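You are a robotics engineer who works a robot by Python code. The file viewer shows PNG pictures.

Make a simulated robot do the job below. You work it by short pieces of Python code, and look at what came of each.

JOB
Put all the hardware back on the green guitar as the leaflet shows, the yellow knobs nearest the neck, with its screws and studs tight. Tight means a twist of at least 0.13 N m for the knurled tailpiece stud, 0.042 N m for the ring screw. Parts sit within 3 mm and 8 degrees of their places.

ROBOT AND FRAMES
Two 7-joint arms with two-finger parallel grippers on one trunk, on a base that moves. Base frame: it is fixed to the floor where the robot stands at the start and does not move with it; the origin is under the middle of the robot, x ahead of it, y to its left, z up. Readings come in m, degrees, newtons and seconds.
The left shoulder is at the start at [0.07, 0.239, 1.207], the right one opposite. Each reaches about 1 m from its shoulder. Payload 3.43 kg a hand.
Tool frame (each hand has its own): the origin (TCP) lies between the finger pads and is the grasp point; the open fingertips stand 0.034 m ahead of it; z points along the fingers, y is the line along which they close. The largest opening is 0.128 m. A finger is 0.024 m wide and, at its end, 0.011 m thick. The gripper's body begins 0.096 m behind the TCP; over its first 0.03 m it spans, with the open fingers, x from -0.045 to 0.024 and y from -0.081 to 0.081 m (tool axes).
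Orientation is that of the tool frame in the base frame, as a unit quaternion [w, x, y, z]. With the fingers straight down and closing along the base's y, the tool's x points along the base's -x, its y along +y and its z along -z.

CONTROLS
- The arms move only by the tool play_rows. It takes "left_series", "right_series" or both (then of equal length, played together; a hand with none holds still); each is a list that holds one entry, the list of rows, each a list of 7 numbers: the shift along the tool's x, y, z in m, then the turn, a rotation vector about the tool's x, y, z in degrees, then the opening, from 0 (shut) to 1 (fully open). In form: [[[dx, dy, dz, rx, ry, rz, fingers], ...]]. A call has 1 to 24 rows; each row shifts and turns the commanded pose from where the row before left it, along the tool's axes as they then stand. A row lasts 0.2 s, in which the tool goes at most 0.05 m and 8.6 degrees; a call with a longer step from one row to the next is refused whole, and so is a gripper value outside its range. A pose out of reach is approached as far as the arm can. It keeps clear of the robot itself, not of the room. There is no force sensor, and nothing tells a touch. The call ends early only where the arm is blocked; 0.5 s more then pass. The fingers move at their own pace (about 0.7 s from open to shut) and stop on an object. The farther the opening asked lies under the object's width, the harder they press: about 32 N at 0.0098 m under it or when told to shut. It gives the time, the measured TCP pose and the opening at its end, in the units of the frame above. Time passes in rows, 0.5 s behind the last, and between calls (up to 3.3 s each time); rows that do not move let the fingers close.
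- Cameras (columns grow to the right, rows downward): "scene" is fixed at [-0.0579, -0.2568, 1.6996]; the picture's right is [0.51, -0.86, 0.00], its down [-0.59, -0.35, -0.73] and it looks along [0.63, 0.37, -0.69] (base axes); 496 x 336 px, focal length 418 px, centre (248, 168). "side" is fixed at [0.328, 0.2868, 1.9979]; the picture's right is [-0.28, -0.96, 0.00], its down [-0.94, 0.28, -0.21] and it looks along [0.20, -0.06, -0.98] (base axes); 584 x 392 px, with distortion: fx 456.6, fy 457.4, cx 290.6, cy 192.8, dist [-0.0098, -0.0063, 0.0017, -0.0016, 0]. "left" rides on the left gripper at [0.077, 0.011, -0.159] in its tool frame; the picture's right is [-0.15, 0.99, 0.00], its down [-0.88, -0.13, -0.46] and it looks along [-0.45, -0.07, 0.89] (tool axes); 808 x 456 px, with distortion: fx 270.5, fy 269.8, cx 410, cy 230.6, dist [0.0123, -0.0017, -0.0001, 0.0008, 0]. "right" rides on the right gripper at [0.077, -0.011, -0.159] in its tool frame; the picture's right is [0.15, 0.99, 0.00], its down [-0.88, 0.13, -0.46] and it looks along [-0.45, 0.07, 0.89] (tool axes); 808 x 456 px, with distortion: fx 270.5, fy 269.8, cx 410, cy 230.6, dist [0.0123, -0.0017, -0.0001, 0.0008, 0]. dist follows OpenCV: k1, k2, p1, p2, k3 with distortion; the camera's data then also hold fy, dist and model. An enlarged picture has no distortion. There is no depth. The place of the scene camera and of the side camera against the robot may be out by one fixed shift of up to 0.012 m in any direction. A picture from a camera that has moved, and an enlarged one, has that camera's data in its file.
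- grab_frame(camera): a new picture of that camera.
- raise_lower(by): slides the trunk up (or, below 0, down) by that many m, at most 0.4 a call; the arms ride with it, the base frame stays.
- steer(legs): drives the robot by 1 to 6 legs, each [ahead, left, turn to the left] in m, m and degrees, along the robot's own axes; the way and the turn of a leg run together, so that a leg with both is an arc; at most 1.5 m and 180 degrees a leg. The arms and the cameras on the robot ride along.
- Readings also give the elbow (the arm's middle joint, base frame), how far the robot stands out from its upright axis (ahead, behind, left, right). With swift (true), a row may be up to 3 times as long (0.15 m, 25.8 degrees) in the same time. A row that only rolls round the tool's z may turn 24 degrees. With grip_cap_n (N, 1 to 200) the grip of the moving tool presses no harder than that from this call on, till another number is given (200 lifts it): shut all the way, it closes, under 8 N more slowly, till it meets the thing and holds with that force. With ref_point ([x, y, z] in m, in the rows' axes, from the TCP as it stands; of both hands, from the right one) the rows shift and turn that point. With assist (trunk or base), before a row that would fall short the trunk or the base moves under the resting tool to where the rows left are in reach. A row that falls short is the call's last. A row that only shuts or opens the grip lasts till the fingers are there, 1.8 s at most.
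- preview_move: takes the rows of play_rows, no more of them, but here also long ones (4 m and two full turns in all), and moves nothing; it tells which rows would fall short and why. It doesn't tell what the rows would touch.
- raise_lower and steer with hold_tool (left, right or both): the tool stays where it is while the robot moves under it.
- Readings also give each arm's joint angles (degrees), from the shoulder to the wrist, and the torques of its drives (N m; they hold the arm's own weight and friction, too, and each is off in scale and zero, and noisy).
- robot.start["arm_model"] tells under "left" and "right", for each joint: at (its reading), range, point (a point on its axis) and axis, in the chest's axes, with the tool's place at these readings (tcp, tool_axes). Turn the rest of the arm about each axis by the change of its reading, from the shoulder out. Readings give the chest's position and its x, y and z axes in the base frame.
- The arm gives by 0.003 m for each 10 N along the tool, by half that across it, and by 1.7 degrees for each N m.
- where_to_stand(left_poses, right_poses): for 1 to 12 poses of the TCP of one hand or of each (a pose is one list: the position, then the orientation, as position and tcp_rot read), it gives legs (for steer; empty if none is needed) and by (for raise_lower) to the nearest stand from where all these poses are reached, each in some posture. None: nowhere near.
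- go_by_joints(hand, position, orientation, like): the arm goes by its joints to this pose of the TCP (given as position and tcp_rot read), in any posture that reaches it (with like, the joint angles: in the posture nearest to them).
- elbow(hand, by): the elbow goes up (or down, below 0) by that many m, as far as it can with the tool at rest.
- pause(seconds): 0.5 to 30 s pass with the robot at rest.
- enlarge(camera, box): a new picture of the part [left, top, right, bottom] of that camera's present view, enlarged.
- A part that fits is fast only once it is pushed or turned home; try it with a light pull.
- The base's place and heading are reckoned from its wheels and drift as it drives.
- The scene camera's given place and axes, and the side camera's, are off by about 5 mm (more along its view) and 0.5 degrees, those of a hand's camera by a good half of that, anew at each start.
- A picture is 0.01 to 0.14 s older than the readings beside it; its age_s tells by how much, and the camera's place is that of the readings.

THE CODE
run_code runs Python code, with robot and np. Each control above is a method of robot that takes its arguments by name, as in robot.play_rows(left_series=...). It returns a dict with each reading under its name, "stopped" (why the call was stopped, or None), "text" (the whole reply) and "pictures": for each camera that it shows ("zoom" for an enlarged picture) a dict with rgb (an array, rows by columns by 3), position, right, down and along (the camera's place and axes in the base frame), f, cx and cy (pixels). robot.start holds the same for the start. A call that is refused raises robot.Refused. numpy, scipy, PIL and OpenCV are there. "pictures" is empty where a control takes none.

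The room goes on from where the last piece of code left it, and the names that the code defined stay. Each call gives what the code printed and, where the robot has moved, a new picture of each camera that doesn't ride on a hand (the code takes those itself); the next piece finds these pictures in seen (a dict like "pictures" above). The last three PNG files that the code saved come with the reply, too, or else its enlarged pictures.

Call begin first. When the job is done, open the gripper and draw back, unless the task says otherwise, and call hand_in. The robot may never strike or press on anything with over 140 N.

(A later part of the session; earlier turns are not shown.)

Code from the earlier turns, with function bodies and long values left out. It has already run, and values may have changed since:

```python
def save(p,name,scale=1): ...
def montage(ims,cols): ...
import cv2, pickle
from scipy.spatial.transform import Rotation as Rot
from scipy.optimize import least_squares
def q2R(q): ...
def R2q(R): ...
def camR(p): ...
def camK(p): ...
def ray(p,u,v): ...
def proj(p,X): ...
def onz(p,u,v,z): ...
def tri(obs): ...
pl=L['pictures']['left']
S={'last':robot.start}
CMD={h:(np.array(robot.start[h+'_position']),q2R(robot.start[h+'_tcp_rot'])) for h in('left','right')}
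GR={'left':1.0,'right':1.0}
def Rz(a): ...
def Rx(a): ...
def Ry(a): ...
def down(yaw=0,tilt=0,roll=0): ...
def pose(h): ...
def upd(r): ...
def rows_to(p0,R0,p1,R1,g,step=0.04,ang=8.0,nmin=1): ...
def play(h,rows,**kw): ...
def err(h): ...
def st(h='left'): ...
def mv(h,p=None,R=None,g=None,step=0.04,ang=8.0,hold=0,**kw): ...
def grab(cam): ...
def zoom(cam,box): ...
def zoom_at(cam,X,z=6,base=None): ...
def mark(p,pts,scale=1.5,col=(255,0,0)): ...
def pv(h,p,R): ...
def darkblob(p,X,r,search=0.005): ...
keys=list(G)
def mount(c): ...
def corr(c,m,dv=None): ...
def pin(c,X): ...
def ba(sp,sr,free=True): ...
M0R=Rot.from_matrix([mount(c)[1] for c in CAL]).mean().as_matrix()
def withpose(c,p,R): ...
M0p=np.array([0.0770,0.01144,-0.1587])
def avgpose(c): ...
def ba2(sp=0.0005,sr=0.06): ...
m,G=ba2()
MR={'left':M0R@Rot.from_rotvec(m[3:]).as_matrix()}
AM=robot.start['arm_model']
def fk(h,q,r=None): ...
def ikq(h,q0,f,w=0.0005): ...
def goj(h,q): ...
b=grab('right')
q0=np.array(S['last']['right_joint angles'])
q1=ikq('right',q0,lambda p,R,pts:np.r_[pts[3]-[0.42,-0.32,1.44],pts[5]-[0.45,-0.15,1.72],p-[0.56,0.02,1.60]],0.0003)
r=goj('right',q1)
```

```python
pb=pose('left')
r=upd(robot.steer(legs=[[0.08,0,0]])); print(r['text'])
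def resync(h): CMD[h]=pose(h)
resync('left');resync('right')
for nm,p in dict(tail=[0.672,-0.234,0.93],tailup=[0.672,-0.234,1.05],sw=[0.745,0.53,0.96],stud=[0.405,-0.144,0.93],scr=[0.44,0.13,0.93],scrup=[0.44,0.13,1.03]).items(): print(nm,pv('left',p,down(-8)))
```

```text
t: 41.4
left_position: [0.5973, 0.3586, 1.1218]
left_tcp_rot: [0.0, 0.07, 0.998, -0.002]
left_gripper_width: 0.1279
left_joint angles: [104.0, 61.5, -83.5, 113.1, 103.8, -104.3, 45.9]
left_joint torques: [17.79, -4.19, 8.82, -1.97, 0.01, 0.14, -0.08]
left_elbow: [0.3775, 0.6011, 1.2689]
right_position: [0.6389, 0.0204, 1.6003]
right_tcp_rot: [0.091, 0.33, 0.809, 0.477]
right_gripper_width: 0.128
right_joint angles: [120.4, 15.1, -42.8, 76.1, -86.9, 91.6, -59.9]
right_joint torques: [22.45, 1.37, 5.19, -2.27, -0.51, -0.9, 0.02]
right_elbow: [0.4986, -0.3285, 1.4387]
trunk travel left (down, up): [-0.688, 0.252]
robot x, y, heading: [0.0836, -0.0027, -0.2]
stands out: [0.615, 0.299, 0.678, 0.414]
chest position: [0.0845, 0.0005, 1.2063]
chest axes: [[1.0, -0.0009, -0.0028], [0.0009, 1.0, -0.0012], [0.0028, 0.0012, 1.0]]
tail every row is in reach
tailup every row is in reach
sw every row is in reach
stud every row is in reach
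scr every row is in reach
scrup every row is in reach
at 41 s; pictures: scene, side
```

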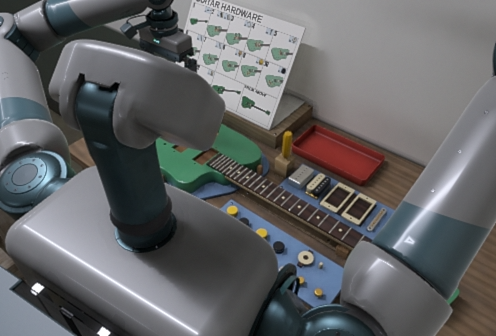

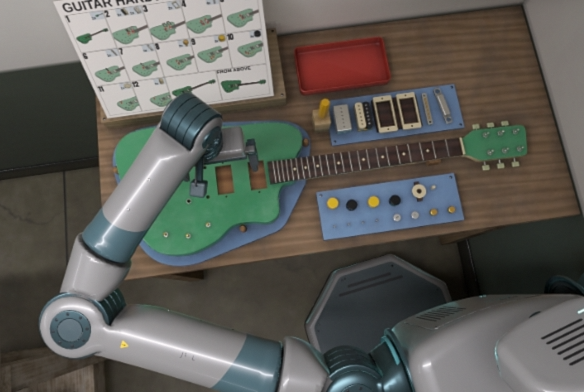

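```python
Gb=dict(G); WO=(G['s1']+G['s2'])/2; WO[2]=0.9160; WR=Rz(-8.295)
def toW(p): return (np.array(p)-WO)@WR*1000
G={k:toW(v) for k,v in Gb.items()}
print({k:v.round(2) for k,v in G.items()})
MP={'left':(M0p+M0R@m[:3])*1000}; M0={'left':(M0p*1000,M0R)}
def pose(h):
    r=S['last']; return toW(r[h+'_position']),WR.T@q2R(r[h+'_tcp_rot'])
def play(h,rows,**kw):
    r=None
    for i in range(0,len(rows),24):
        ch=rows[i:i+24]
        r=upd(robot.play_rows(**{h+'_series':[[[w[0]/1000,w[1]/1000,w[2]/1000,*w[3:]] for w in ch]]},**kw))
        p,R=CMD[h]
        for w in ch:
            p=p+R@np.array(w[:3]); R=R@Rot.from_rotvec(w[3:6],degrees=True).as_matrix()
        CMD[h]=(p,R); GR[h]=ch[-1][6]
        if r.get('stopped'):
            print(r['text'][:300]); CMD[h]=pose(h); raise RuntimeError('stopped')
    return r
def err(h):
    p,R=pose(h);pc_,Rc=CMD[h]
    return (p-pc_),Rot.from_matrix(R@Rc.T).as_rotvec(degrees=True)
def st(h='left'):
    r=S['last'];e=err(h)
    print(h[0],'pos',pose(h)[0].round(1),'err',e[0].round(1),e[1].round(2),'w',round(r[h+'_gripper_width']*1000,1),'q',np.round(r[h+'_joint angles']).astype(int),'tau',r[h+'_joint torques'])
def mv(p=None,R=None,g=None,step=40,ang=8.0,hold=0,h='left',**kw):
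    p0,R0=CMD[h]
    p=p0 if p is None else np.array(p,float); R=R0 if R is None else R; g=GR[h] if g is None else g
    rv=Rot.from_matrix(R0.T@R).as_rotvec(degrees=True)
    rows=rows_to(p0,R0,p,R,g,step,ang)+[[0,0,0,0,0,0,float(g)]]*hold
    return play(h,rows,**kw)
def pv(p,R,h='left'):
    rows=rows_to(*CMD[h],np.array(p,float),R,GR[h],400,60)
    return robot.preview_move(**{h+'_series':[[[w[0]/1000,w[1]/1000,w[2]/1000,*w[3:]] for w in rows]]})['text']
def setpose(c,p,R):
    h=c['hand']; Rc=R@MR[h]; c.update(position=p+R@MP[h],right=Rc[:,0],down=Rc[:,1],along=Rc[:,2],T=(p,R)); return c
def conv(c,cam):
    c=dict(c); c['position']=toW(c['position'])
    for k in('right','down','along'): c[k]=WR.T@np.array(c[k])
    if cam in CMD:
        c['hand']=cam; c['tcp']=pose(cam); c['cmd']=CMD[cam]
        if cam in M0:
            Rt=camR(c)@M0[cam][1].T; pt=c['position']-Rt@M0[cam][0]; p,R=c['tcp']
            setpose(c,(p+pt)/2,Rot.from_matrix([R,Rt]).mean(weights=[.4,.6]).as_matrix()); c['T0']=c['T']
    return c
def grab(cam='left'): return conv(robot.grab_frame(camera=cam)['pictures'][cam],cam)
def zoom(cam,box): return conv(robot.enlarge(camera=cam,box=[float(b) for b in box])['pictures']['zoom'],cam)
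INTR={'left':dict(f=270.5,fy=269.8,cx=410,cy=230.6,dist=pl['dist'])}
def zat(X,z=6,cam='left',base=None):
    if base is None:
        base=setpose(dict(INTR[cam],hand=cam),*pose(cam)) if cam in MP else grab(cam)
    H,W={'left':(456,808),'right':(456,808),'side':(392,584),'scene':(336,496)}[cam]
    uv=proj(base,X); w=W/z;h=H/z
    l=float(np.clip(uv[0]-w/2,0,W-w)); t=float(np.clip(uv[1]-h/2,0,H-h))
    return zoom(cam,[round(l),round(t),round(l+w),round(t+h)])
def tri(obs):
    A=np.zeros((3,3));b=np.zeros(3);rs=[]
    for p,u,v in obs:
        o,r=ray(p,u,v);M=np.eye(3)-np.outer(r,r);A+=M;b+=M@o;rs.append((o,r))
    X=np.linalg.solve(A,b)
    return X.round(2),[round(float(np.linalg.norm(np.cross(X-o,r))),2) for o,r in rs]
resync('left');resync('right')
RAD={'s':2.1,'b':4.,'t':4.}
def holes(c,ks=None,search=5):
    o={}
    for k in ks or keys:
        d=darkblob(c,G[k],RAD[k[0]],search)
        if d is not None: o[k]=d[0]
    return o
def pnp(c,obs,sp=0.45,sr=0.05,spx=0.15):
    p0,R0=c['T0']
    def f(x):
        setpose(c,p0+x[:3],Rot.from_rotvec(x[3:],degrees=True).as_matrix()@R0)
        return np.concatenate([(pin(c,X)-uv)/spx for X,uv in obs]+[x[:3]/sp,x[3:]/sr])
    s=least_squares(f,np.zeros(6),loss='soft_l1',f_scale=2); r=f(s.x)
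    return s.x,np.abs(r[:-6]).max()*spx
REG=[]
for p,yaw in (([30,80,130],0),([0,50,110],-60),([0,110,110],60),([25,85,90],0)):
    mv(p,down(yaw),hold=1); c=zat([0,85,0],2.5); o=holes(c); REG.append(c)
    d=np.array([onz(c,*o[k],G[k][2])-G[k] for k in o]); print(len(o),d.mean(0),d.std(0)); print(pnp(c,[(G[k],o[k]) for k in o],3,0.1)); st()
```

```text
{'s1': array([-42.49,   0.  ,   0.08]), 's3': array([-42.49,  80.  ,   0.04]), 's4': array([42.49, 80.  ,  0.06]), 'b1': array([-37.01, 124.02,  -0.08]), 'b2': array([ 37.  , 124.03,  -0.02]), 't1': array([-41.03, 170.05,   2.93]), 't2': array([ 40.99, 170.05,   2.98]), 's2': array([42.49, -0.  ,  0.1 ])}
8 [-0.2662  0.0616  0.    ] [0.0486 0.084  0.    ]
(array([ 0.2853, -0.0699, -0.2876, -0.0042, -0.0048, -0.0396]), np.float64(0.09205625245931515))
l pos [ 31.8  77.5 129.9] err [ 1.8 -2.5 -0.1] [-0.24  0.1   0.27] w 127.9 q [ 96  58 -86 105  95 -98  40] tau [20.28, -0.67, 9.8, -0.54, 0.02, 0.1, 0.0]
7 [-0.7799  0.3539  0.    ] [0.0635 0.1336 0.    ]
(array([ 0.6926, -0.235 ,  0.526 , -0.0185, -0.0182,  0.0161]), np.float64(0.11561993737245757))
l pos [  1.3  50.6 107.6] err [ 1.3  0.6 -2.4] [-0.1   0.05  0.22] w 127.9 q [ 93  59 -86 113  94 -96 -14] tau [19.77, -0.7, 9.45, -0.35, 0.09, 0.06, 0.01]
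7 [-0.5216 -0.4528  0.    ] [0.1651 0.2861 0.    ]
(array([ 0.2831,  0.2028,  1.2374, -0.0009,  0.0035, -0.0735]), np.float64(0.09210682010365191))
l pos [ -0.2 110.5 108.7] err [-0.2  0.5 -1.3] [-0.13  0.19 -0.11] w 127.9 q [ 96  64 -89 108  95 -96  96] tau [18.28, -1.01, 9.6, -0.52, 0.05, 0.12, -0.07]
6 [-0.7923  0.3167  0.    ] [0.0258 0.0104 0.    ]
(array([ 0.8538, -0.3004, -0.0569, -0.0035,  0.0326,  0.0113]), np.float64(0.06863187503995505))
l pos [25.1 84.3 87.8] err [ 0.1 -0.7 -2.2] [ 0.1   0.24 -0.19] w 127.9 q [ 95  60 -89 106  94 -94  39] tau [19.9, -0.79, 9.82, -0.26, 0.02, 0.12, 0.01]
at 51 s; pictures: scene, side, 092_zoom.png, 094_zoom.png, 096_zoom.png
```

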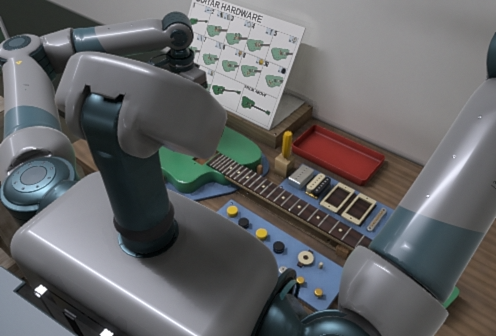

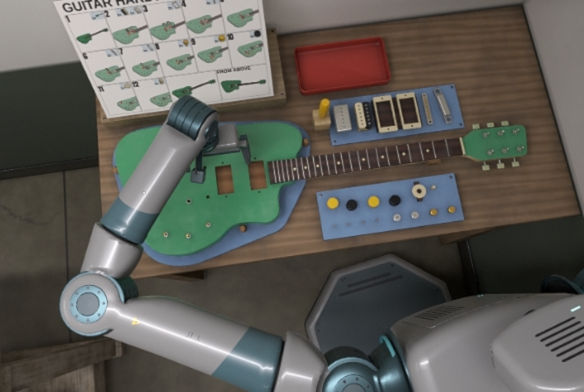

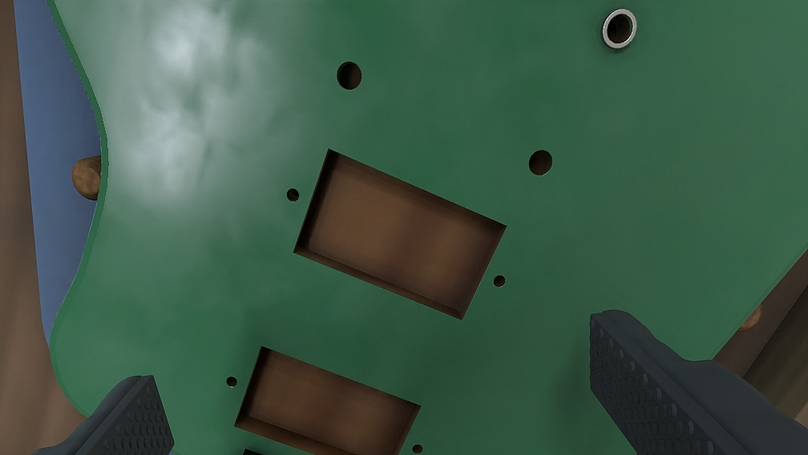

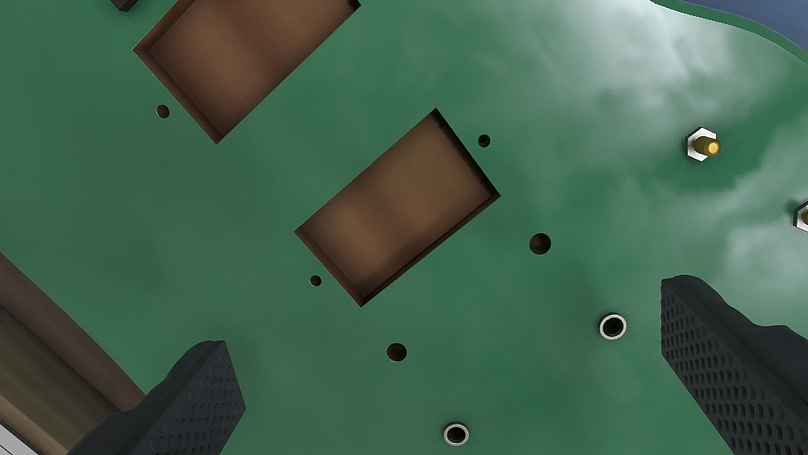

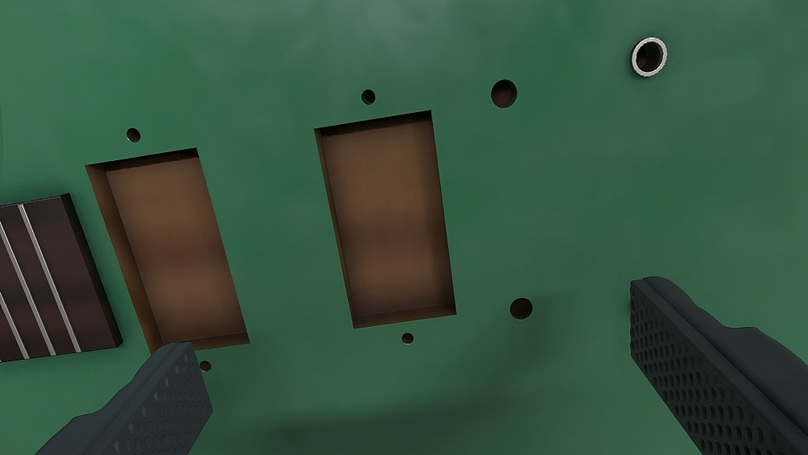

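```python
WO=WO-WR@np.array([0.55,-0.1,0.3])/1000
G={'s1':[-42.5,0,0],'s2':[42.5,0,0],'s3':[-42.5,80,0],'s4':[42.5,80,0],'b1':[-37,124,0],'b2':[37,124,0],'t1':[-41,170,3],'t2':[41,170,3]}
G={k:np.array(v,float) for k,v in G.items()}
def ortho(c,x0,x1,y0,y1,z,res=6,grid=10,fill=None):
    # picture: up = +x, left = +y
    xs=x1-(np.arange(int((x1-x0)*res))+.5)/res; ys=y1-(np.arange(int((y1-y0)*res))+.5)/res
    X,Y=np.meshgrid(xs,ys,indexing='ij'); P=np.stack([X,Y,np.full_like(X,z)],-1)
    x=(P-c['position'])@camR(c)
    if 'dist' in c: uv=proj(c,P.reshape(-1,3)).reshape(*X.shape,2); u,v=uv[...,0],uv[...,1]
    else: u=c['f']*x[...,0]/x[...,2]+c['cx']; v=c['f']*x[...,1]/x[...,2]+c['cy']
    im=cv2.remap(c['rgb'],u.astype(np.float32),v.astype(np.float32),cv2.INTER_CUBIC)
    if grid:
        ov=im.copy()
        for gx in np.arange(np.ceil(x0/grid)*grid,x1,grid):
            r=int(round((x1-gx)*res-.5)); cv2.line(ov,(0,r),(im.shape[1],r),(255,0,255),1); cv2.putText(im,'%g'%gx,(2,r-2),0,0.4,(255,255,0),1);cv2.putText(ov,'%g'%gx,(2,r-2),0,0.4,(255,255,0),1)
        for gy in np.arange(np.ceil(y0/grid)*grid,y1,grid):
            r=int(round((y1-gy)*res-.5)); cv2.line(ov,(r,0),(r,im.shape[0]),(255,0,255),1); cv2.putText(im,'%g'%gy,(r+2,12),0,0.4,(255,255,0),1);cv2.putText(ov,'%g'%gy,(r+2,12),0,0.4,(255,255,0),1)
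        im=cv2.addWeighted(im,0.65,ov,0.35,0)
    return im
FT={}
mv([40,-60,170],down(0))
mv([150,-270,150],down(0),hold=1); st(); FT['a']=zat([135,-255,-20],3.2); FT['a0']=grab()
mv([150,-400,150],down(0),hold=1); st(); FT['b']=zat([135,-420,-20],3.2); FT['b0']=grab()
save(FT['a'],'a.png',1.5);save(FT['b'],'b.png',1.5)
```

```text
l pos [ 148.4 -269.9  150.3] err [-1.6  0.1  0.3] [0.11 0.01 0.16] w 127.9 q [ 99  13 -88  82  98 -95  62] tau [27.99, 1.35, 9.68, -0.91, 0.1, 0.09, 0.01]
l pos [ 152.9 -398.5  150.2] err [2.9 1.5 0.2] [0.11 0.01 0.16] w 127.9 q [ 99  -3 -88  69  98 -95  64] tau [27.42, 2.57, 9.21, -0.92, 0.07, 0.12, 0.0]
at 57 s; pictures: scene, side, a.png, b.png
```

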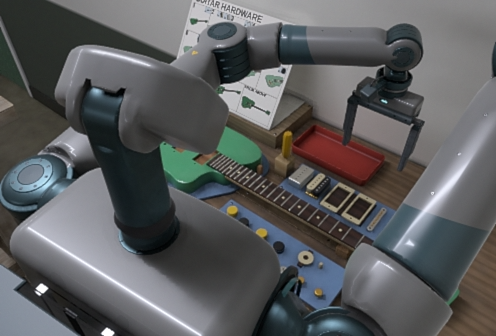

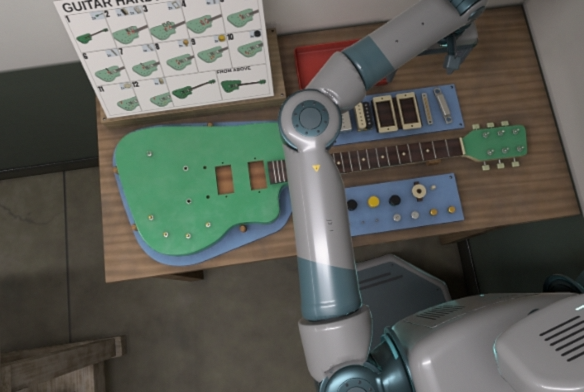

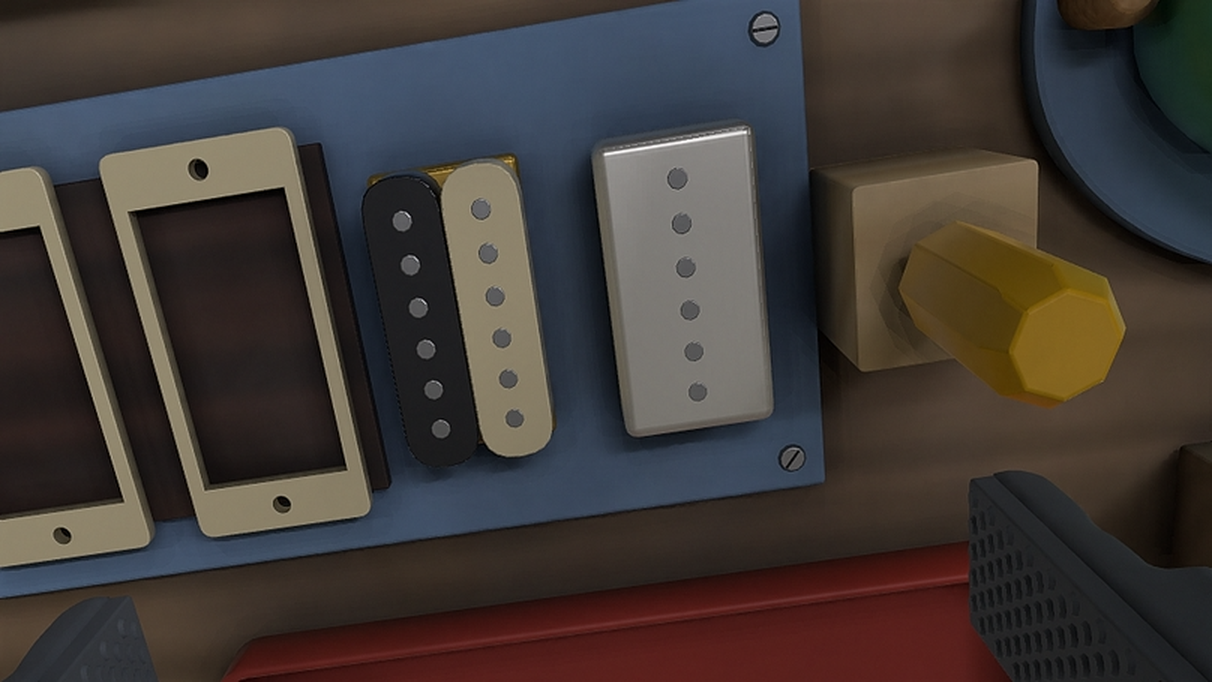

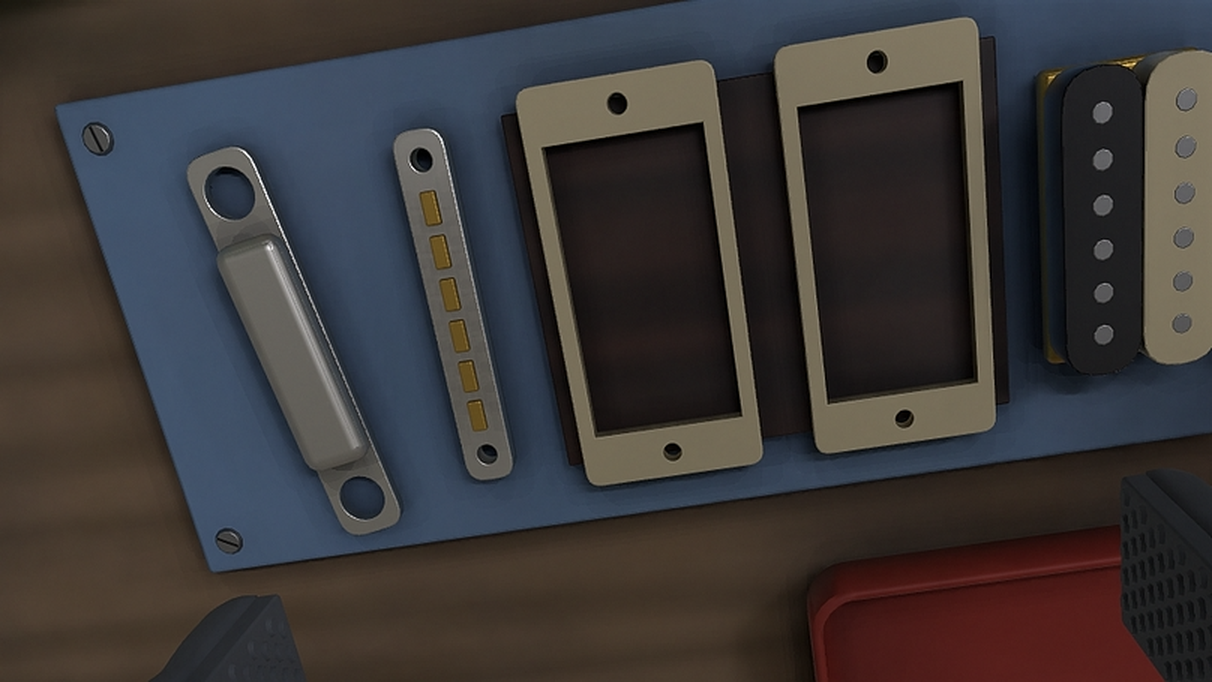

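```python
mv([130,-400,150],down(90),hold=1); st(); FT['c']=zat([135,-410,-20],2.4)
mv([130,-300,150],down(90),hold=1); st(); FT['d']=zat([135,-260,-20],2.4)
mv([130,-300,150],down(0))
mv([130,-310,150],down(-90),hold=1); st(); FT['e']=zat([135,-290,-20],2.4)
mv([130,-400,150],down(-90),hold=1); st(); FT['f']=zat([135,-430,-20],2.4)
mv([40,-400,120],down(0,35),hold=1); st(); FT['g']=zat([135,-420,-20],3.2)
mv([40,-260,120],down(0,35),hold=1); st(); FT['h']=zat([135,-250,0],3)
save(montage([FT[k] for k in 'cdef'],2),'a.png'); save(FT['g'],'b.png',1.5); save(FT['h'],'c.png',1.5)
```

```text
l pos [ 131.4 -399.5  149.2] err [ 1.4  0.5 -0.8] [0.31 0.19 0.11] w 127.9 q [102  -2 -92  74 102 -91 158] tau [26.89, 2.14, 9.2, -1.94, 0.2, -0.02, -0.02]
l pos [ 131.8 -296.7  150. ] err [1.8 3.3 0. ] [ 0.15  0.17 -0.14] w 127.9 q [102  11 -92  84 101 -92 155] tau [28.1, 1.08, 9.45, -2.0, 0.19, -0.05, -0.04]
l pos [ 131.7 -310.4  147.8] err [ 1.7 -0.4 -2.2] [0.14 0.34 0.02] w 127.9 q [ 96   9 -84  84  95 -98 -23] tau [27.34, 0.93, 9.72, -0.9, 0.01, -0.01, -0.07]
l pos [ 130.9 -399.   147.4] err [ 0.9  1.  -2.6] [0.22 0.26 0.27] w 127.9 q [ 97  -2 -84  74  95 -97 -21] tau [27.1, 1.98, 9.57, -0.43, 0.0, 0.12, 0.0]
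l pos [  42.2 -399.9  118.1] err [ 2.2  0.1 -1.9] [-0.1  -0.02 -0.16] w 127.9 q [  94    2  -89  119   60 -100  105] tau [22.63, 0.45, 9.73, -0.95, -0.56, -0.07, -0.08]
l pos [  44.1 -259.8  117.2] err [ 4.1  0.2 -2.8] [-0.07 -0.02 -0.27] w 127.9 q [ 93  23 -89 132  59 -96  98] tau [23.06, 0.2, 8.6, -0.89, -0.54, -0.16, -0.01]
at 73 s; pictures: scene, side, a.png, b.png, c.png
```

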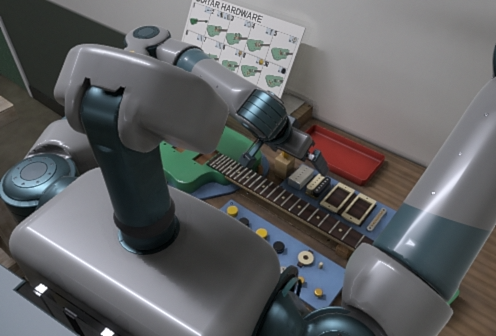

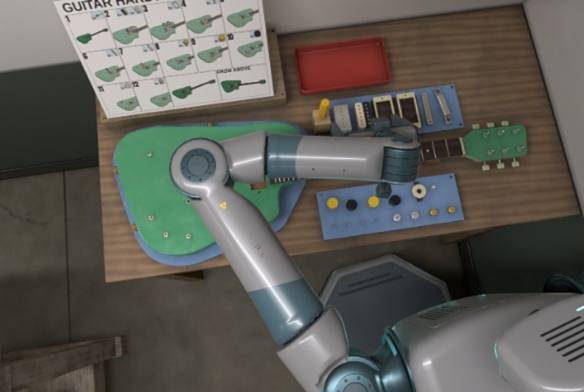

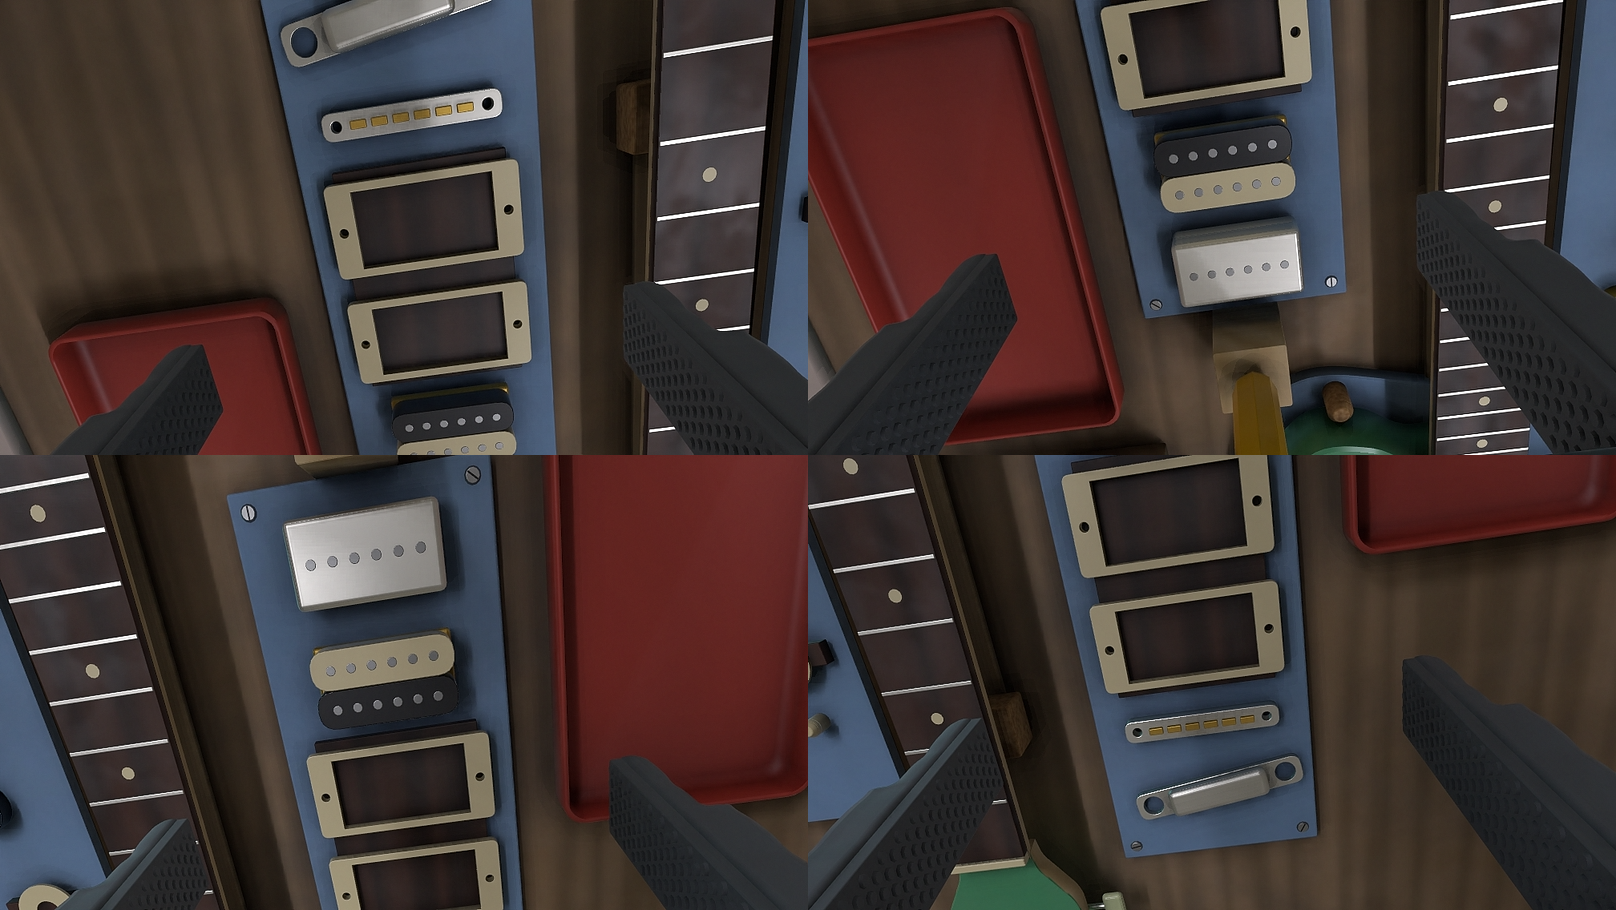

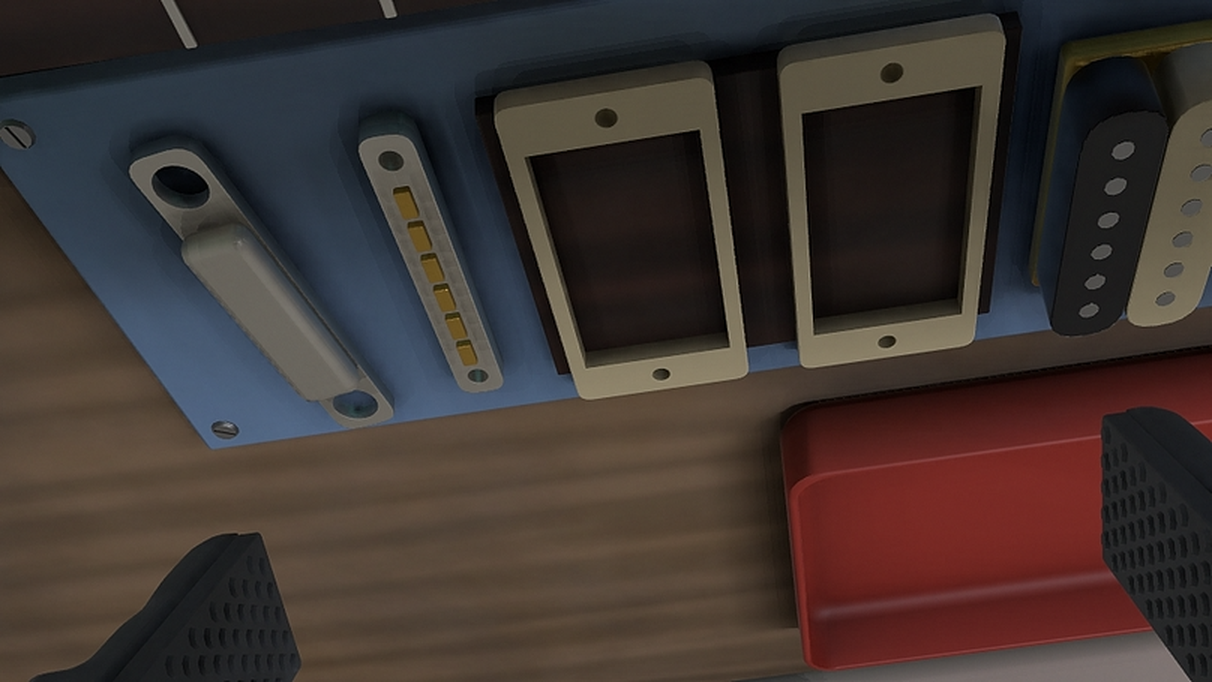

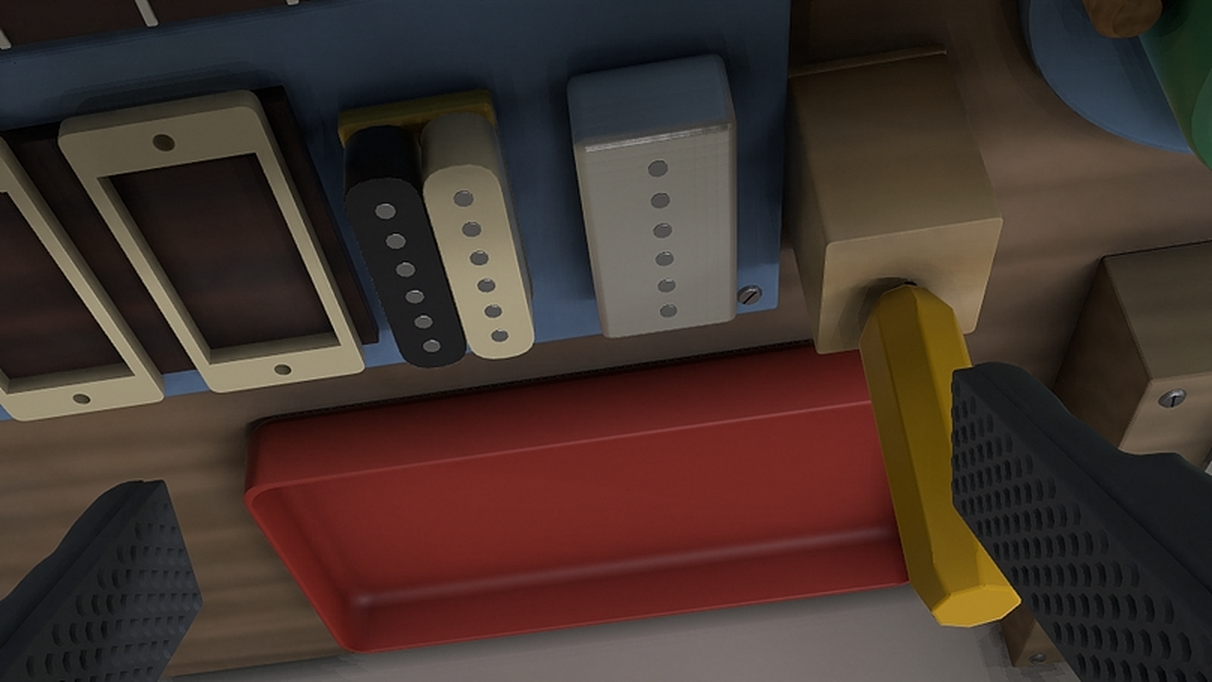

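```python
from scipy import ndimage as ndi
def pins(c,P):
    x=(np.asarray(P,float)-c['position'])@np.array([c['right'],c['down'],c['along']]).T
    return np.stack([c['f']*x[...,0]/x[...,2]+c['cx'],c['f']*x[...,1]/x[...,2]+c['cy']],-1)
def samp(c,P,sig=0.6):
    key='_f%g'%sig
    if key not in c: c[key]=cv2.GaussianBlur(c['rgb'].astype(np.float32),(0,0),sig)
    uv=pins(c,P).astype(np.float32); sh=uv.shape[:-1]; uv=uv.reshape(-1,sh[-1],2)
    out=np.concatenate([cv2.remap(c[key],uv[i:i+30000,:,0].copy(),uv[i:i+30000,:,1].copy(),cv2.INTER_LINEAR,borderMode=cv2.BORDER_REPLICATE) for i in range(0,len(uv),30000)])
    return out.reshape(*sh,3)
def findcirc(c,X,r,search=2.0,arc=None,rtol=0.12,n=48,sign=0,fixr=False):
    X=np.array(X,float); H,W=c['rgb'].shape[:2]; uv=pins(c,X); mmpx=np.dot(X-c['position'],c['along'])/c['f']
    mg=r/mmpx*0.9
    if not(mg<uv[0]<W-mg and mg<uv[1]<H-mg): return None
    th=np.linspace(0,2*np.pi,n,endpoint=False) if arc is None else np.radians(np.linspace(arc[0],arc[1],n))
    E=np.stack([np.cos(th),np.sin(th),0*th],-1); d=mmpx*1.0
    st_=max(mmpx*0.8,search/14); g=np.arange(-search,search+1e-6,st_); O=np.stack(np.meshgrid(g,g,[0.],indexing='ij'),-1).reshape(-1,1,3)
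    def grad(a,b):
        if sign: return np.clip(sign*(a-b).sum(-1)/1.7,0,None)
        return np.linalg.norm(a-b,axis=-1)
    best=(-1,)
    for rr in ([r] if rtol==0 else np.linspace(r*(1-rtol),r*(1+rtol),5)):
        sc=np.sqrt(grad(samp(c,X+O+E*(rr+d)),samp(c,X+O+E*(rr-d)))).mean(1); i=sc.argmax()
        if sc[i]>best[0]: best=(sc[i],X+O[i,0],rr)
    sc,C,rr=best
    for it,w in enumerate((max(2.2*mmpx,st_),1.6*mmpx)):
        t=np.linspace(-w,w,41); P=C+E[:,None]*(rr+t)[None,:,None]
        gm=grad(samp(c,P+E[:,None]*d*.7),samp(c,P-E[:,None]*d*.7)); j=gm.argmax(1); ok=(j>0)&(j<40)
        wt=np.clip(gm-0.6*gm.max(1,keepdims=True),0,None); tt=(wt*t).sum(1)/(wt.sum(1)+1e-9)
        if ok.sum()<n*0.35: return None
        A=np.c_[E[ok,:2],np.ones(ok.sum())]; y=tt[ok]
        if fixr: A=A[:,:2]; y=y+rr-r
        s=least_squares(lambda x:A@x-y,np.zeros(A.shape[1]),loss='cauchy',f_scale=0.25*mmpx)
        C=C+[s.x[0],s.x[1],0]; rr=r if fixr else rr+s.x[2]
    inl=(np.abs(s.fun)<0.5*mmpx).sum()/n
    return dict(uv=pins(c,C),C=C,r=rr,inl=inl,sc=sc)
def bundle(views,LM,search=2.5,fixed=(),minin=0.6,verbose=True,spx=0.2):
    # LM: name->(X,r)
    obs=[]
    for i,c in enumerate(views):
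        for k,v in LM.items():
            d=findcirc(c,v[0],v[1],search,**(v[2] if len(v)>2 else {}))
            if d and d['inl']>minin: obs.append((i,k,d['uv'],d['r']))
    ks=[k for k in LM if k not in fixed and sum(o[1]==k for o in obs)>=2]; obs=[o for o in obs if o[1] in ks or o[1] in fixed]
    def f(x):
        P=dict(zip(ks,x[:3*len(ks)].reshape(-1,3))); P.update({k:LM[k][0] for k in fixed}); dv=x[3*len(ks):].reshape(-1,6)
        for c,d in zip(views,dv): setpose(c,c['T0'][0]+d[:3],Rot.from_rotvec(d[3:],degrees=True).as_matrix()@c['T0'][1])
        return np.concatenate([(pins(views[i],P[k])-uv)/spx for i,k,uv,_ in obs]+[(dv[:,:3]/0.45).ravel(),(dv[:,3:]/0.05).ravel()])
    s=least_squares(f,np.r_[np.array([LM[k][0] for k in ks],float).ravel(),np.zeros(6*len(views))],loss='cauchy',f_scale=3); r=f(s.x)[:2*len(obs)].reshape(-1,2)*spx
    for k,X in zip(ks,s.x[:3*len(ks)].reshape(-1,3)):
        ii=[j for j,o in enumerate(obs) if o[1]==k]; rr=np.median([obs[j][3] for j in ii]); LM[k]=(X,rr,*LM[k][2:])
        if verbose: print(k,X.round(2),'r',round(rr,2),'n',len(ii),'res',np.linalg.norm(r[ii],axis=1).round(1))
    if verbose: print('dv',s.x[3*len(ks):].reshape(-1,6).round(2).tolist())
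def T2(*o,s=1.5): return tri([(c,(u+.5)/s-.5,(v+.5)/s-.5) for c,u,v in o])
a,b,g,h=[FT[k] for k in 'abgh']
init={'pm1':(T2((a,677,178),(h,658,168)),2.4),'pm6':(T2((a,697,391),(h,668,311)),2.4),
'pc1':(T2((a,481,209),(h,463,199)),2.4),'pc6':(T2((a,515,418),(h,500,336)),2.4),'pk1':(T2((a,402,221),(h,386,211)),2.4),'pk6':(T2((a,441,428),(h,431,346)),2.4),
'rA1':(T2((a,198,169),(h,164,143)),2.25),'rA2':(T2((a,282,504),(h,282,370)),2.25),'rB1':(T2((b,617,103),(g,606,118)),2.25),'rB2':(T2((b,672,451),(g,660,374)),2.25),
'br1':(T2((b,421,159),(g,391,160)),2.6),'br2':(T2((b,487,453),(g,478,376)),2.6),'tp1':(T2((b,228,193),(g,181,186)),5.5),'tp2':(T2((b,362,498),(g,355,404)),5.5),
'fs1':(T2((b,97,139),(g,16,135)),3.4),'fs2':(T2((b,229,541),(g,225,430)),3.4),'fs3':(T2((a,792,459),(h,750,295)),3.4)}
for k,v in init.items(): print(k,v)
print('drvtop',T2((a,1064,346),(h,977,606)),'block',T2((a,853,188),(h,829,243)),T2((a,1037,160),(h,1002,218)),'traycorner',T2((b,215,572),(g,211,449)))
LF={k:(v[0][0],v[1]) for k,v in init.items()}
FV=[FT[k] for k in 'abcdefgh']
bundle(FV,LF,2.0); bundle(FV,LF,0.8)
save(np.zeros((8,8,3),np.uint8),'a.png')
```

```text
pm1 ((array([ 100.23, -232.44,  -21.9 ]), [0.22, 0.22]), 2.4)
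pm6 ((array([ 150.02, -232.56,  -21.44]), [0.17, 0.17]), 2.4)
pc1 ((array([ 100.36, -279.07,  -21.72]), [0.07, 0.07]), 2.4)
pc6 ((array([ 150.23, -278.84,  -21.42]), [0.13, 0.13]), 2.4)
pk1 ((array([ 100.32, -297.93,  -21.63]), [0.18, 0.18]), 2.4)
pk6 ((array([ 150.02, -297.96,  -21.26]), [0.01, 0.01]), 2.4)
rA1 ((array([  82.84, -346.55,  -35.88]), [0.11, 0.11]), 2.25)
rA2 ((array([ 167.73, -346.53,  -35.67]), [0.05, 0.05]), 2.25)
rB1 ((array([  83.34, -409.03,  -36.3 ]), [0.08, 0.08]), 2.25)
rB2 ((array([ 168.17, -409.1 ,  -36.03]), [0.0, 0.0]), 2.25)
br1 ((array([  88.83, -459.06,  -40.38]), [0.08, 0.08]), 2.6)
br2 ((array([ 162.58, -458.85,  -39.6 ]), [0.08, 0.08]), 2.6)
tp1 ((array([  89.78, -509.31,  -43.76]), [0.27, 0.27]), 5.5)
tp2 ((array([ 170.99, -496.8 ,  -43.3 ]), [0.02, 0.02]), 5.5)
fs1 ((array([  73.18, -539.54,  -47.96]), [0.0, 0.0]), 3.4)
fs2 ((array([ 179.07, -539.11,  -47.6 ]), [0.02, 0.02]), 3.4)
fs3 ((array([ 178.62, -206.19,  -47.7 ]), [0.31, 0.31]), 3.4)
drvtop (array([ 124.97, -180.57,   89.96]), [0.43, 0.43]) block (array([ 105.43, -196.8 ,    4.1 ]), [0.35, 0.35]) (array([ 105.43, -157.89,    4.31]), [0.14, 0.14]) traycorner (array([ 187.89, -547.05,  -48.8 ]), [0.5, 0.5])
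pm1 [  99.76 -233.07  -21.11] r 2.43 n 4 res [0.1 0.  0.1 0.1]
pm6 [ 149.73 -233.01  -21.11] r 2.37 n 4 res [0.  0.1 0.1 0. ]
pc1 [  99.81 -279.49  -21.04] r 2.34 n 6 res [0.2 0.1 0.1 0.1 0.2 0.1]
pc6 [ 149.8  -279.46  -21.08] r 2.37 n 6 res [0.1 0.1 0.2 0.  0.2 0.1]
pk1 [  99.75 -298.42  -20.87] r 2.22 n 7 res [0.2 0.1 0.1 0.1 0.2 0.2 0. ]
pk6 [ 149.7  -298.39  -20.86] r 2.32 n 7 res [0.1 0.1 0.1 0.1 0.3 0.2 0.1]
rA1 [  82.38 -346.89  -35.2 ] r 2.42 n 8 res [0.1 0.1 0.1 0.1 0.1 0.1 0.1 0. ]
rA2 [ 167.28 -346.82  -35.18] r 2.4 n 8 res [0.1 0.1 0.1 0.1 0.  0.1 0.  0.1]
rB1 [  82.42 -408.81  -35.19] r 2.38 n 5 res [0.1 0.1 0.1 0.1 0.1]
rB2 [ 167.39 -408.78  -35.2 ] r 2.41 n 7 res [0.1 0.  0.1 0.1 0.1 0.1 0.1]
br1 [  87.97 -458.67  -39.15] r 2.75 n 4 res [0.1 0.1 0.1 0.1]
br2 [ 161.91 -458.67  -39.15] r 2.7 n 4 res [0.1 0.  0.  0. ]
tp1 [  88.77 -508.45  -42.2 ] r 6.2 n 3 res [0.1 0.1 0. ]
tp2 [ 169.77 -496.23  -42.17] r 6.19 n 4 res [0.1 0.1 0.1 0. ]
fs1 [  72.29 -538.76  -46.21] r 3.68 n 3 res [0.1 0.3 0.2]
fs2 [ 178.02 -538.73  -46.83] r 3.92 n 3 res [0.1 0.1 0. ]
fs3 [ 177.49 -207.08  -45.92] r 3.11 n 3 res [0.2 0.  0.2]
dv [[-0.41, -0.26, -0.02, -0.01, 0.01, 0.0], [-0.8, 0.29, 0.27, 0.0, 0.03, -0.03], [0.51, -0.18, -0.54, -0.01, -0.02, -0.02], [0.64, -0.15, -0.26, -0.01, -0.02, -0.0], [-0.4, 0.51, 0.39, 0.05, 0.01, 0.03], [0.18, 0.33, 0.17, -0.0, 0.01, 0.01], [-0.07, 0.04, 0.07, 0.03, -0.01, -0.02], [0.27, -0.6, -0.12, -0.03, -0.0, 0.03]]
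pm1 [  99.75 -233.08  -21.09] r 2.43 n 4 res [0.1 0.  0.1 0. ]
pm6 [ 149.72 -233.02  -21.1 ] r 2.37 n 4 res [0.  0.1 0.  0. ]
pc1 [  99.8  -279.49  -21.04] r 2.33 n 6 res [0.2 0.1 0.1 0.1 0.1 0.1]
pc6 [ 149.79 -279.46  -21.06] r 2.37 n 6 res [0.1 0.1 0.2 0.  0.2 0.1]
pk1 [  99.74 -298.42  -20.84] r 2.22 n 7 res [0.1 0.1 0.1 0.1 0.2 0.2 0. ]
pk6 [ 149.68 -298.39  -20.83] r 2.32 n 7 res [0.1 0.1 0.1 0.1 0.3 0.2 0.1]
rA1 [  82.37 -346.89  -35.18] r 2.41 n 8 res [0.1 0.1 0.1 0.  0.1 0.1 0.1 0.1]
rA2 [ 167.27 -346.81  -35.16] r 2.39 n 8 res [0.1 0.  0.1 0.1 0.  0.1 0.  0.1]
rB1 [  82.41 -408.8   -35.18] r 2.38 n 5 res [0.1 0.1 0.1 0.1 0.1]
rB2 [ 167.38 -408.78  -35.18] r 2.4 n 7 res [0.1 0.  0.1 0.1 0.1 0.1 0.1]
br1 [  87.97 -458.67  -39.15] r 2.74 n 4 res [0.2 0.1 0.1 0.1]
br2 [ 161.9  -458.66  -39.13] r 2.69 n 4 res [0.1 0.  0.  0. ]
tp1 [  88.77 -508.46  -42.21] r 6.18 n 3 res [0.1 0.1 0.1]
tp2 [ 169.76 -496.22  -42.15] r 6.17 n 4 res [0.1 0.1 0.  0.1]
fs1 [  72.2  -538.58  -46.11] r 3.84 n 3 res [0.4 0.1 0.4]
fs2 [ 178.03 -538.74  -46.91] r 3.92 n 3 res [0.1 0.1 0.1]
fs3 [ 177.47 -207.07  -45.84] r 3.12 n 4 res [0.1 0.1 0.2 0.1]
dv [[-0.43, -0.27, -0.0, -0.01, 0.01, 0.0], [-0.74, 0.33, 0.29, -0.01, 0.06, -0.02], [0.5, -0.19, -0.49, -0.01, -0.02, -0.02], [0.62, -0.16, -0.25, -0.01, -0.02, -0.0], [-0.41, 0.5, 0.39, 0.05, 0.01, 0.03], [0.17, 0.31, 0.16, 0.0, 0.01, 0.0], [-0.09, 0.05, 0.04, 0.03, -0.03, -0.03], [0.32, -0.58, -0.17, -0.04, -0.01, 0.02]]
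at 73 s; pictures: a.png
```

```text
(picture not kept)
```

```python
save(np.hstack([ortho(FT['a'],75,175,-320,-205,-21.3,6),ortho(FT['b'],70,170,-440,-310,-35.2,6)]),'a.png')
c=REG[3]; save(np.hstack([ortho(c,-50,50,-40,110,0,6)]),'b.png')
print(T2((REG[3],439/1.5*0+107,171),(REG[1],0,0),s=1) if 0 else '')
for zz in(-14,-16,-18):
    pass
im=np.hstack([ortho(REG[3],-45,45,50,110,zz,5) for zz in (-12,-14,-16,-18)]); save(im,'c.png')
```

```text
at 73 s; pictures: a.png, b.png, c.png
```

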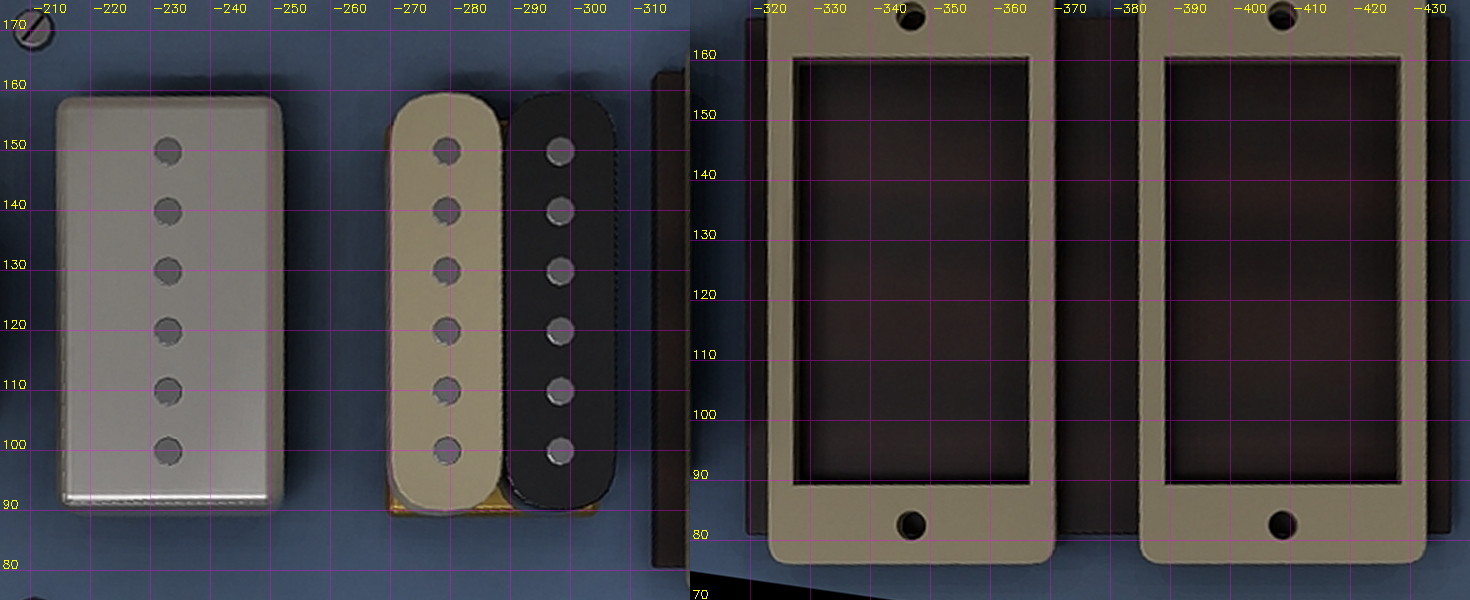

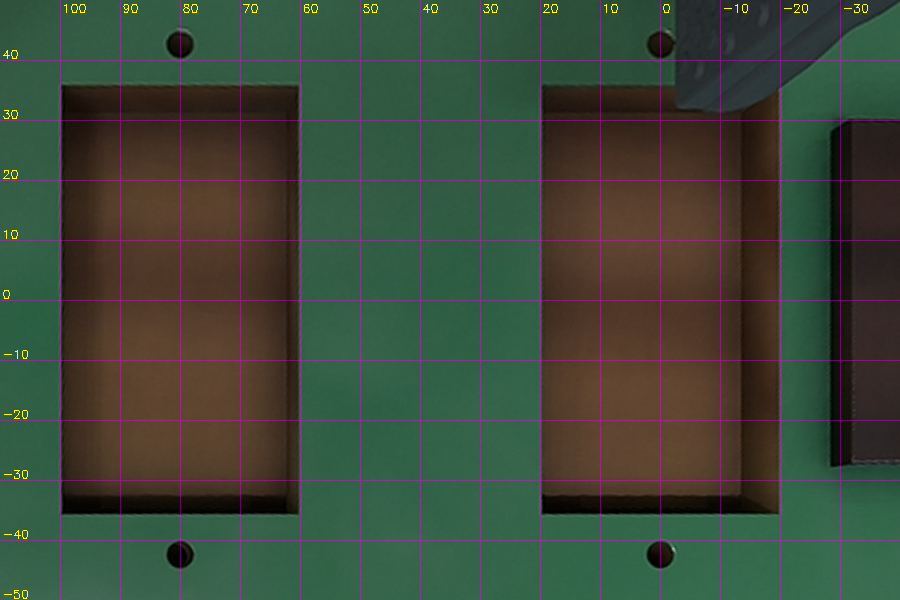

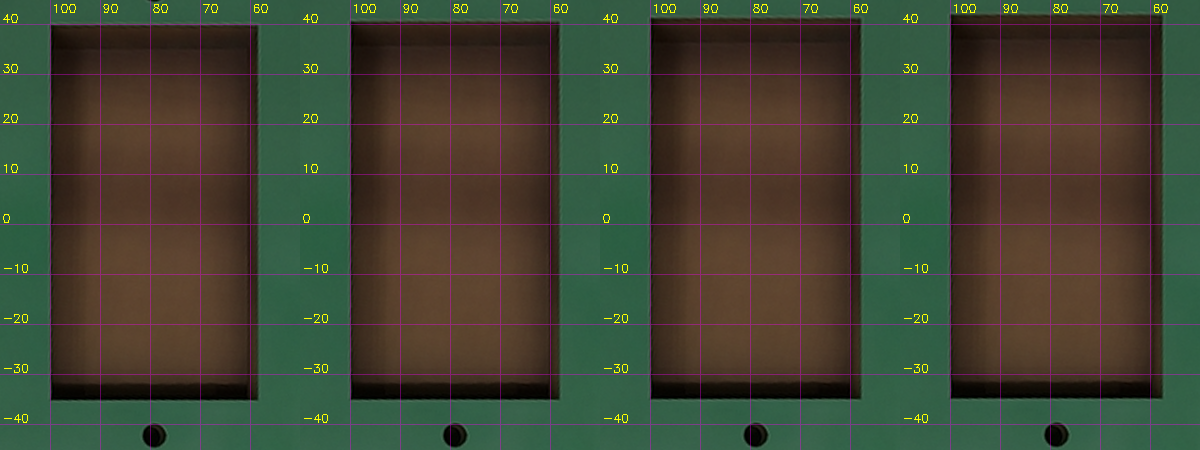

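```python
mv([20,-100,160],down(0))
mv([-20,200,120],down(0),hold=1)
FC=[]
for g_ in (1.0,0.5,0.1,0.0):
    mv(g=g_,hold=2); p,R=pose('left'); w=S['last']['left_gripper_width']*1000
    if g_>0.3:
        for s_ in(1,-1): c=zat(p+R@[0,s_*w/2,28]); c['w']=w; c['s']=s_; FC.append(c)
    else: c=zat(p+R@[0,0,28]); c['w']=w; FC.append(c)
    print(w)
def tpts(c,d):
    p,R=c['T']; return {k:p+R@np.array(v,float) for k,v in d.items()}
ims=[mark(c,tpts(c,{i:[x,s_*c['w']/2,34] for i,(x,s_) in enumerate([(12,1),(-12,1),(12,-1),(-12,-1)])}),1) for c in FC]
save(montage(ims,2),'a.png')
```

```text
127.90000000000002
63.6
12.200000000000001
0.0
at 82 s; pictures: scene, side, a.png
```

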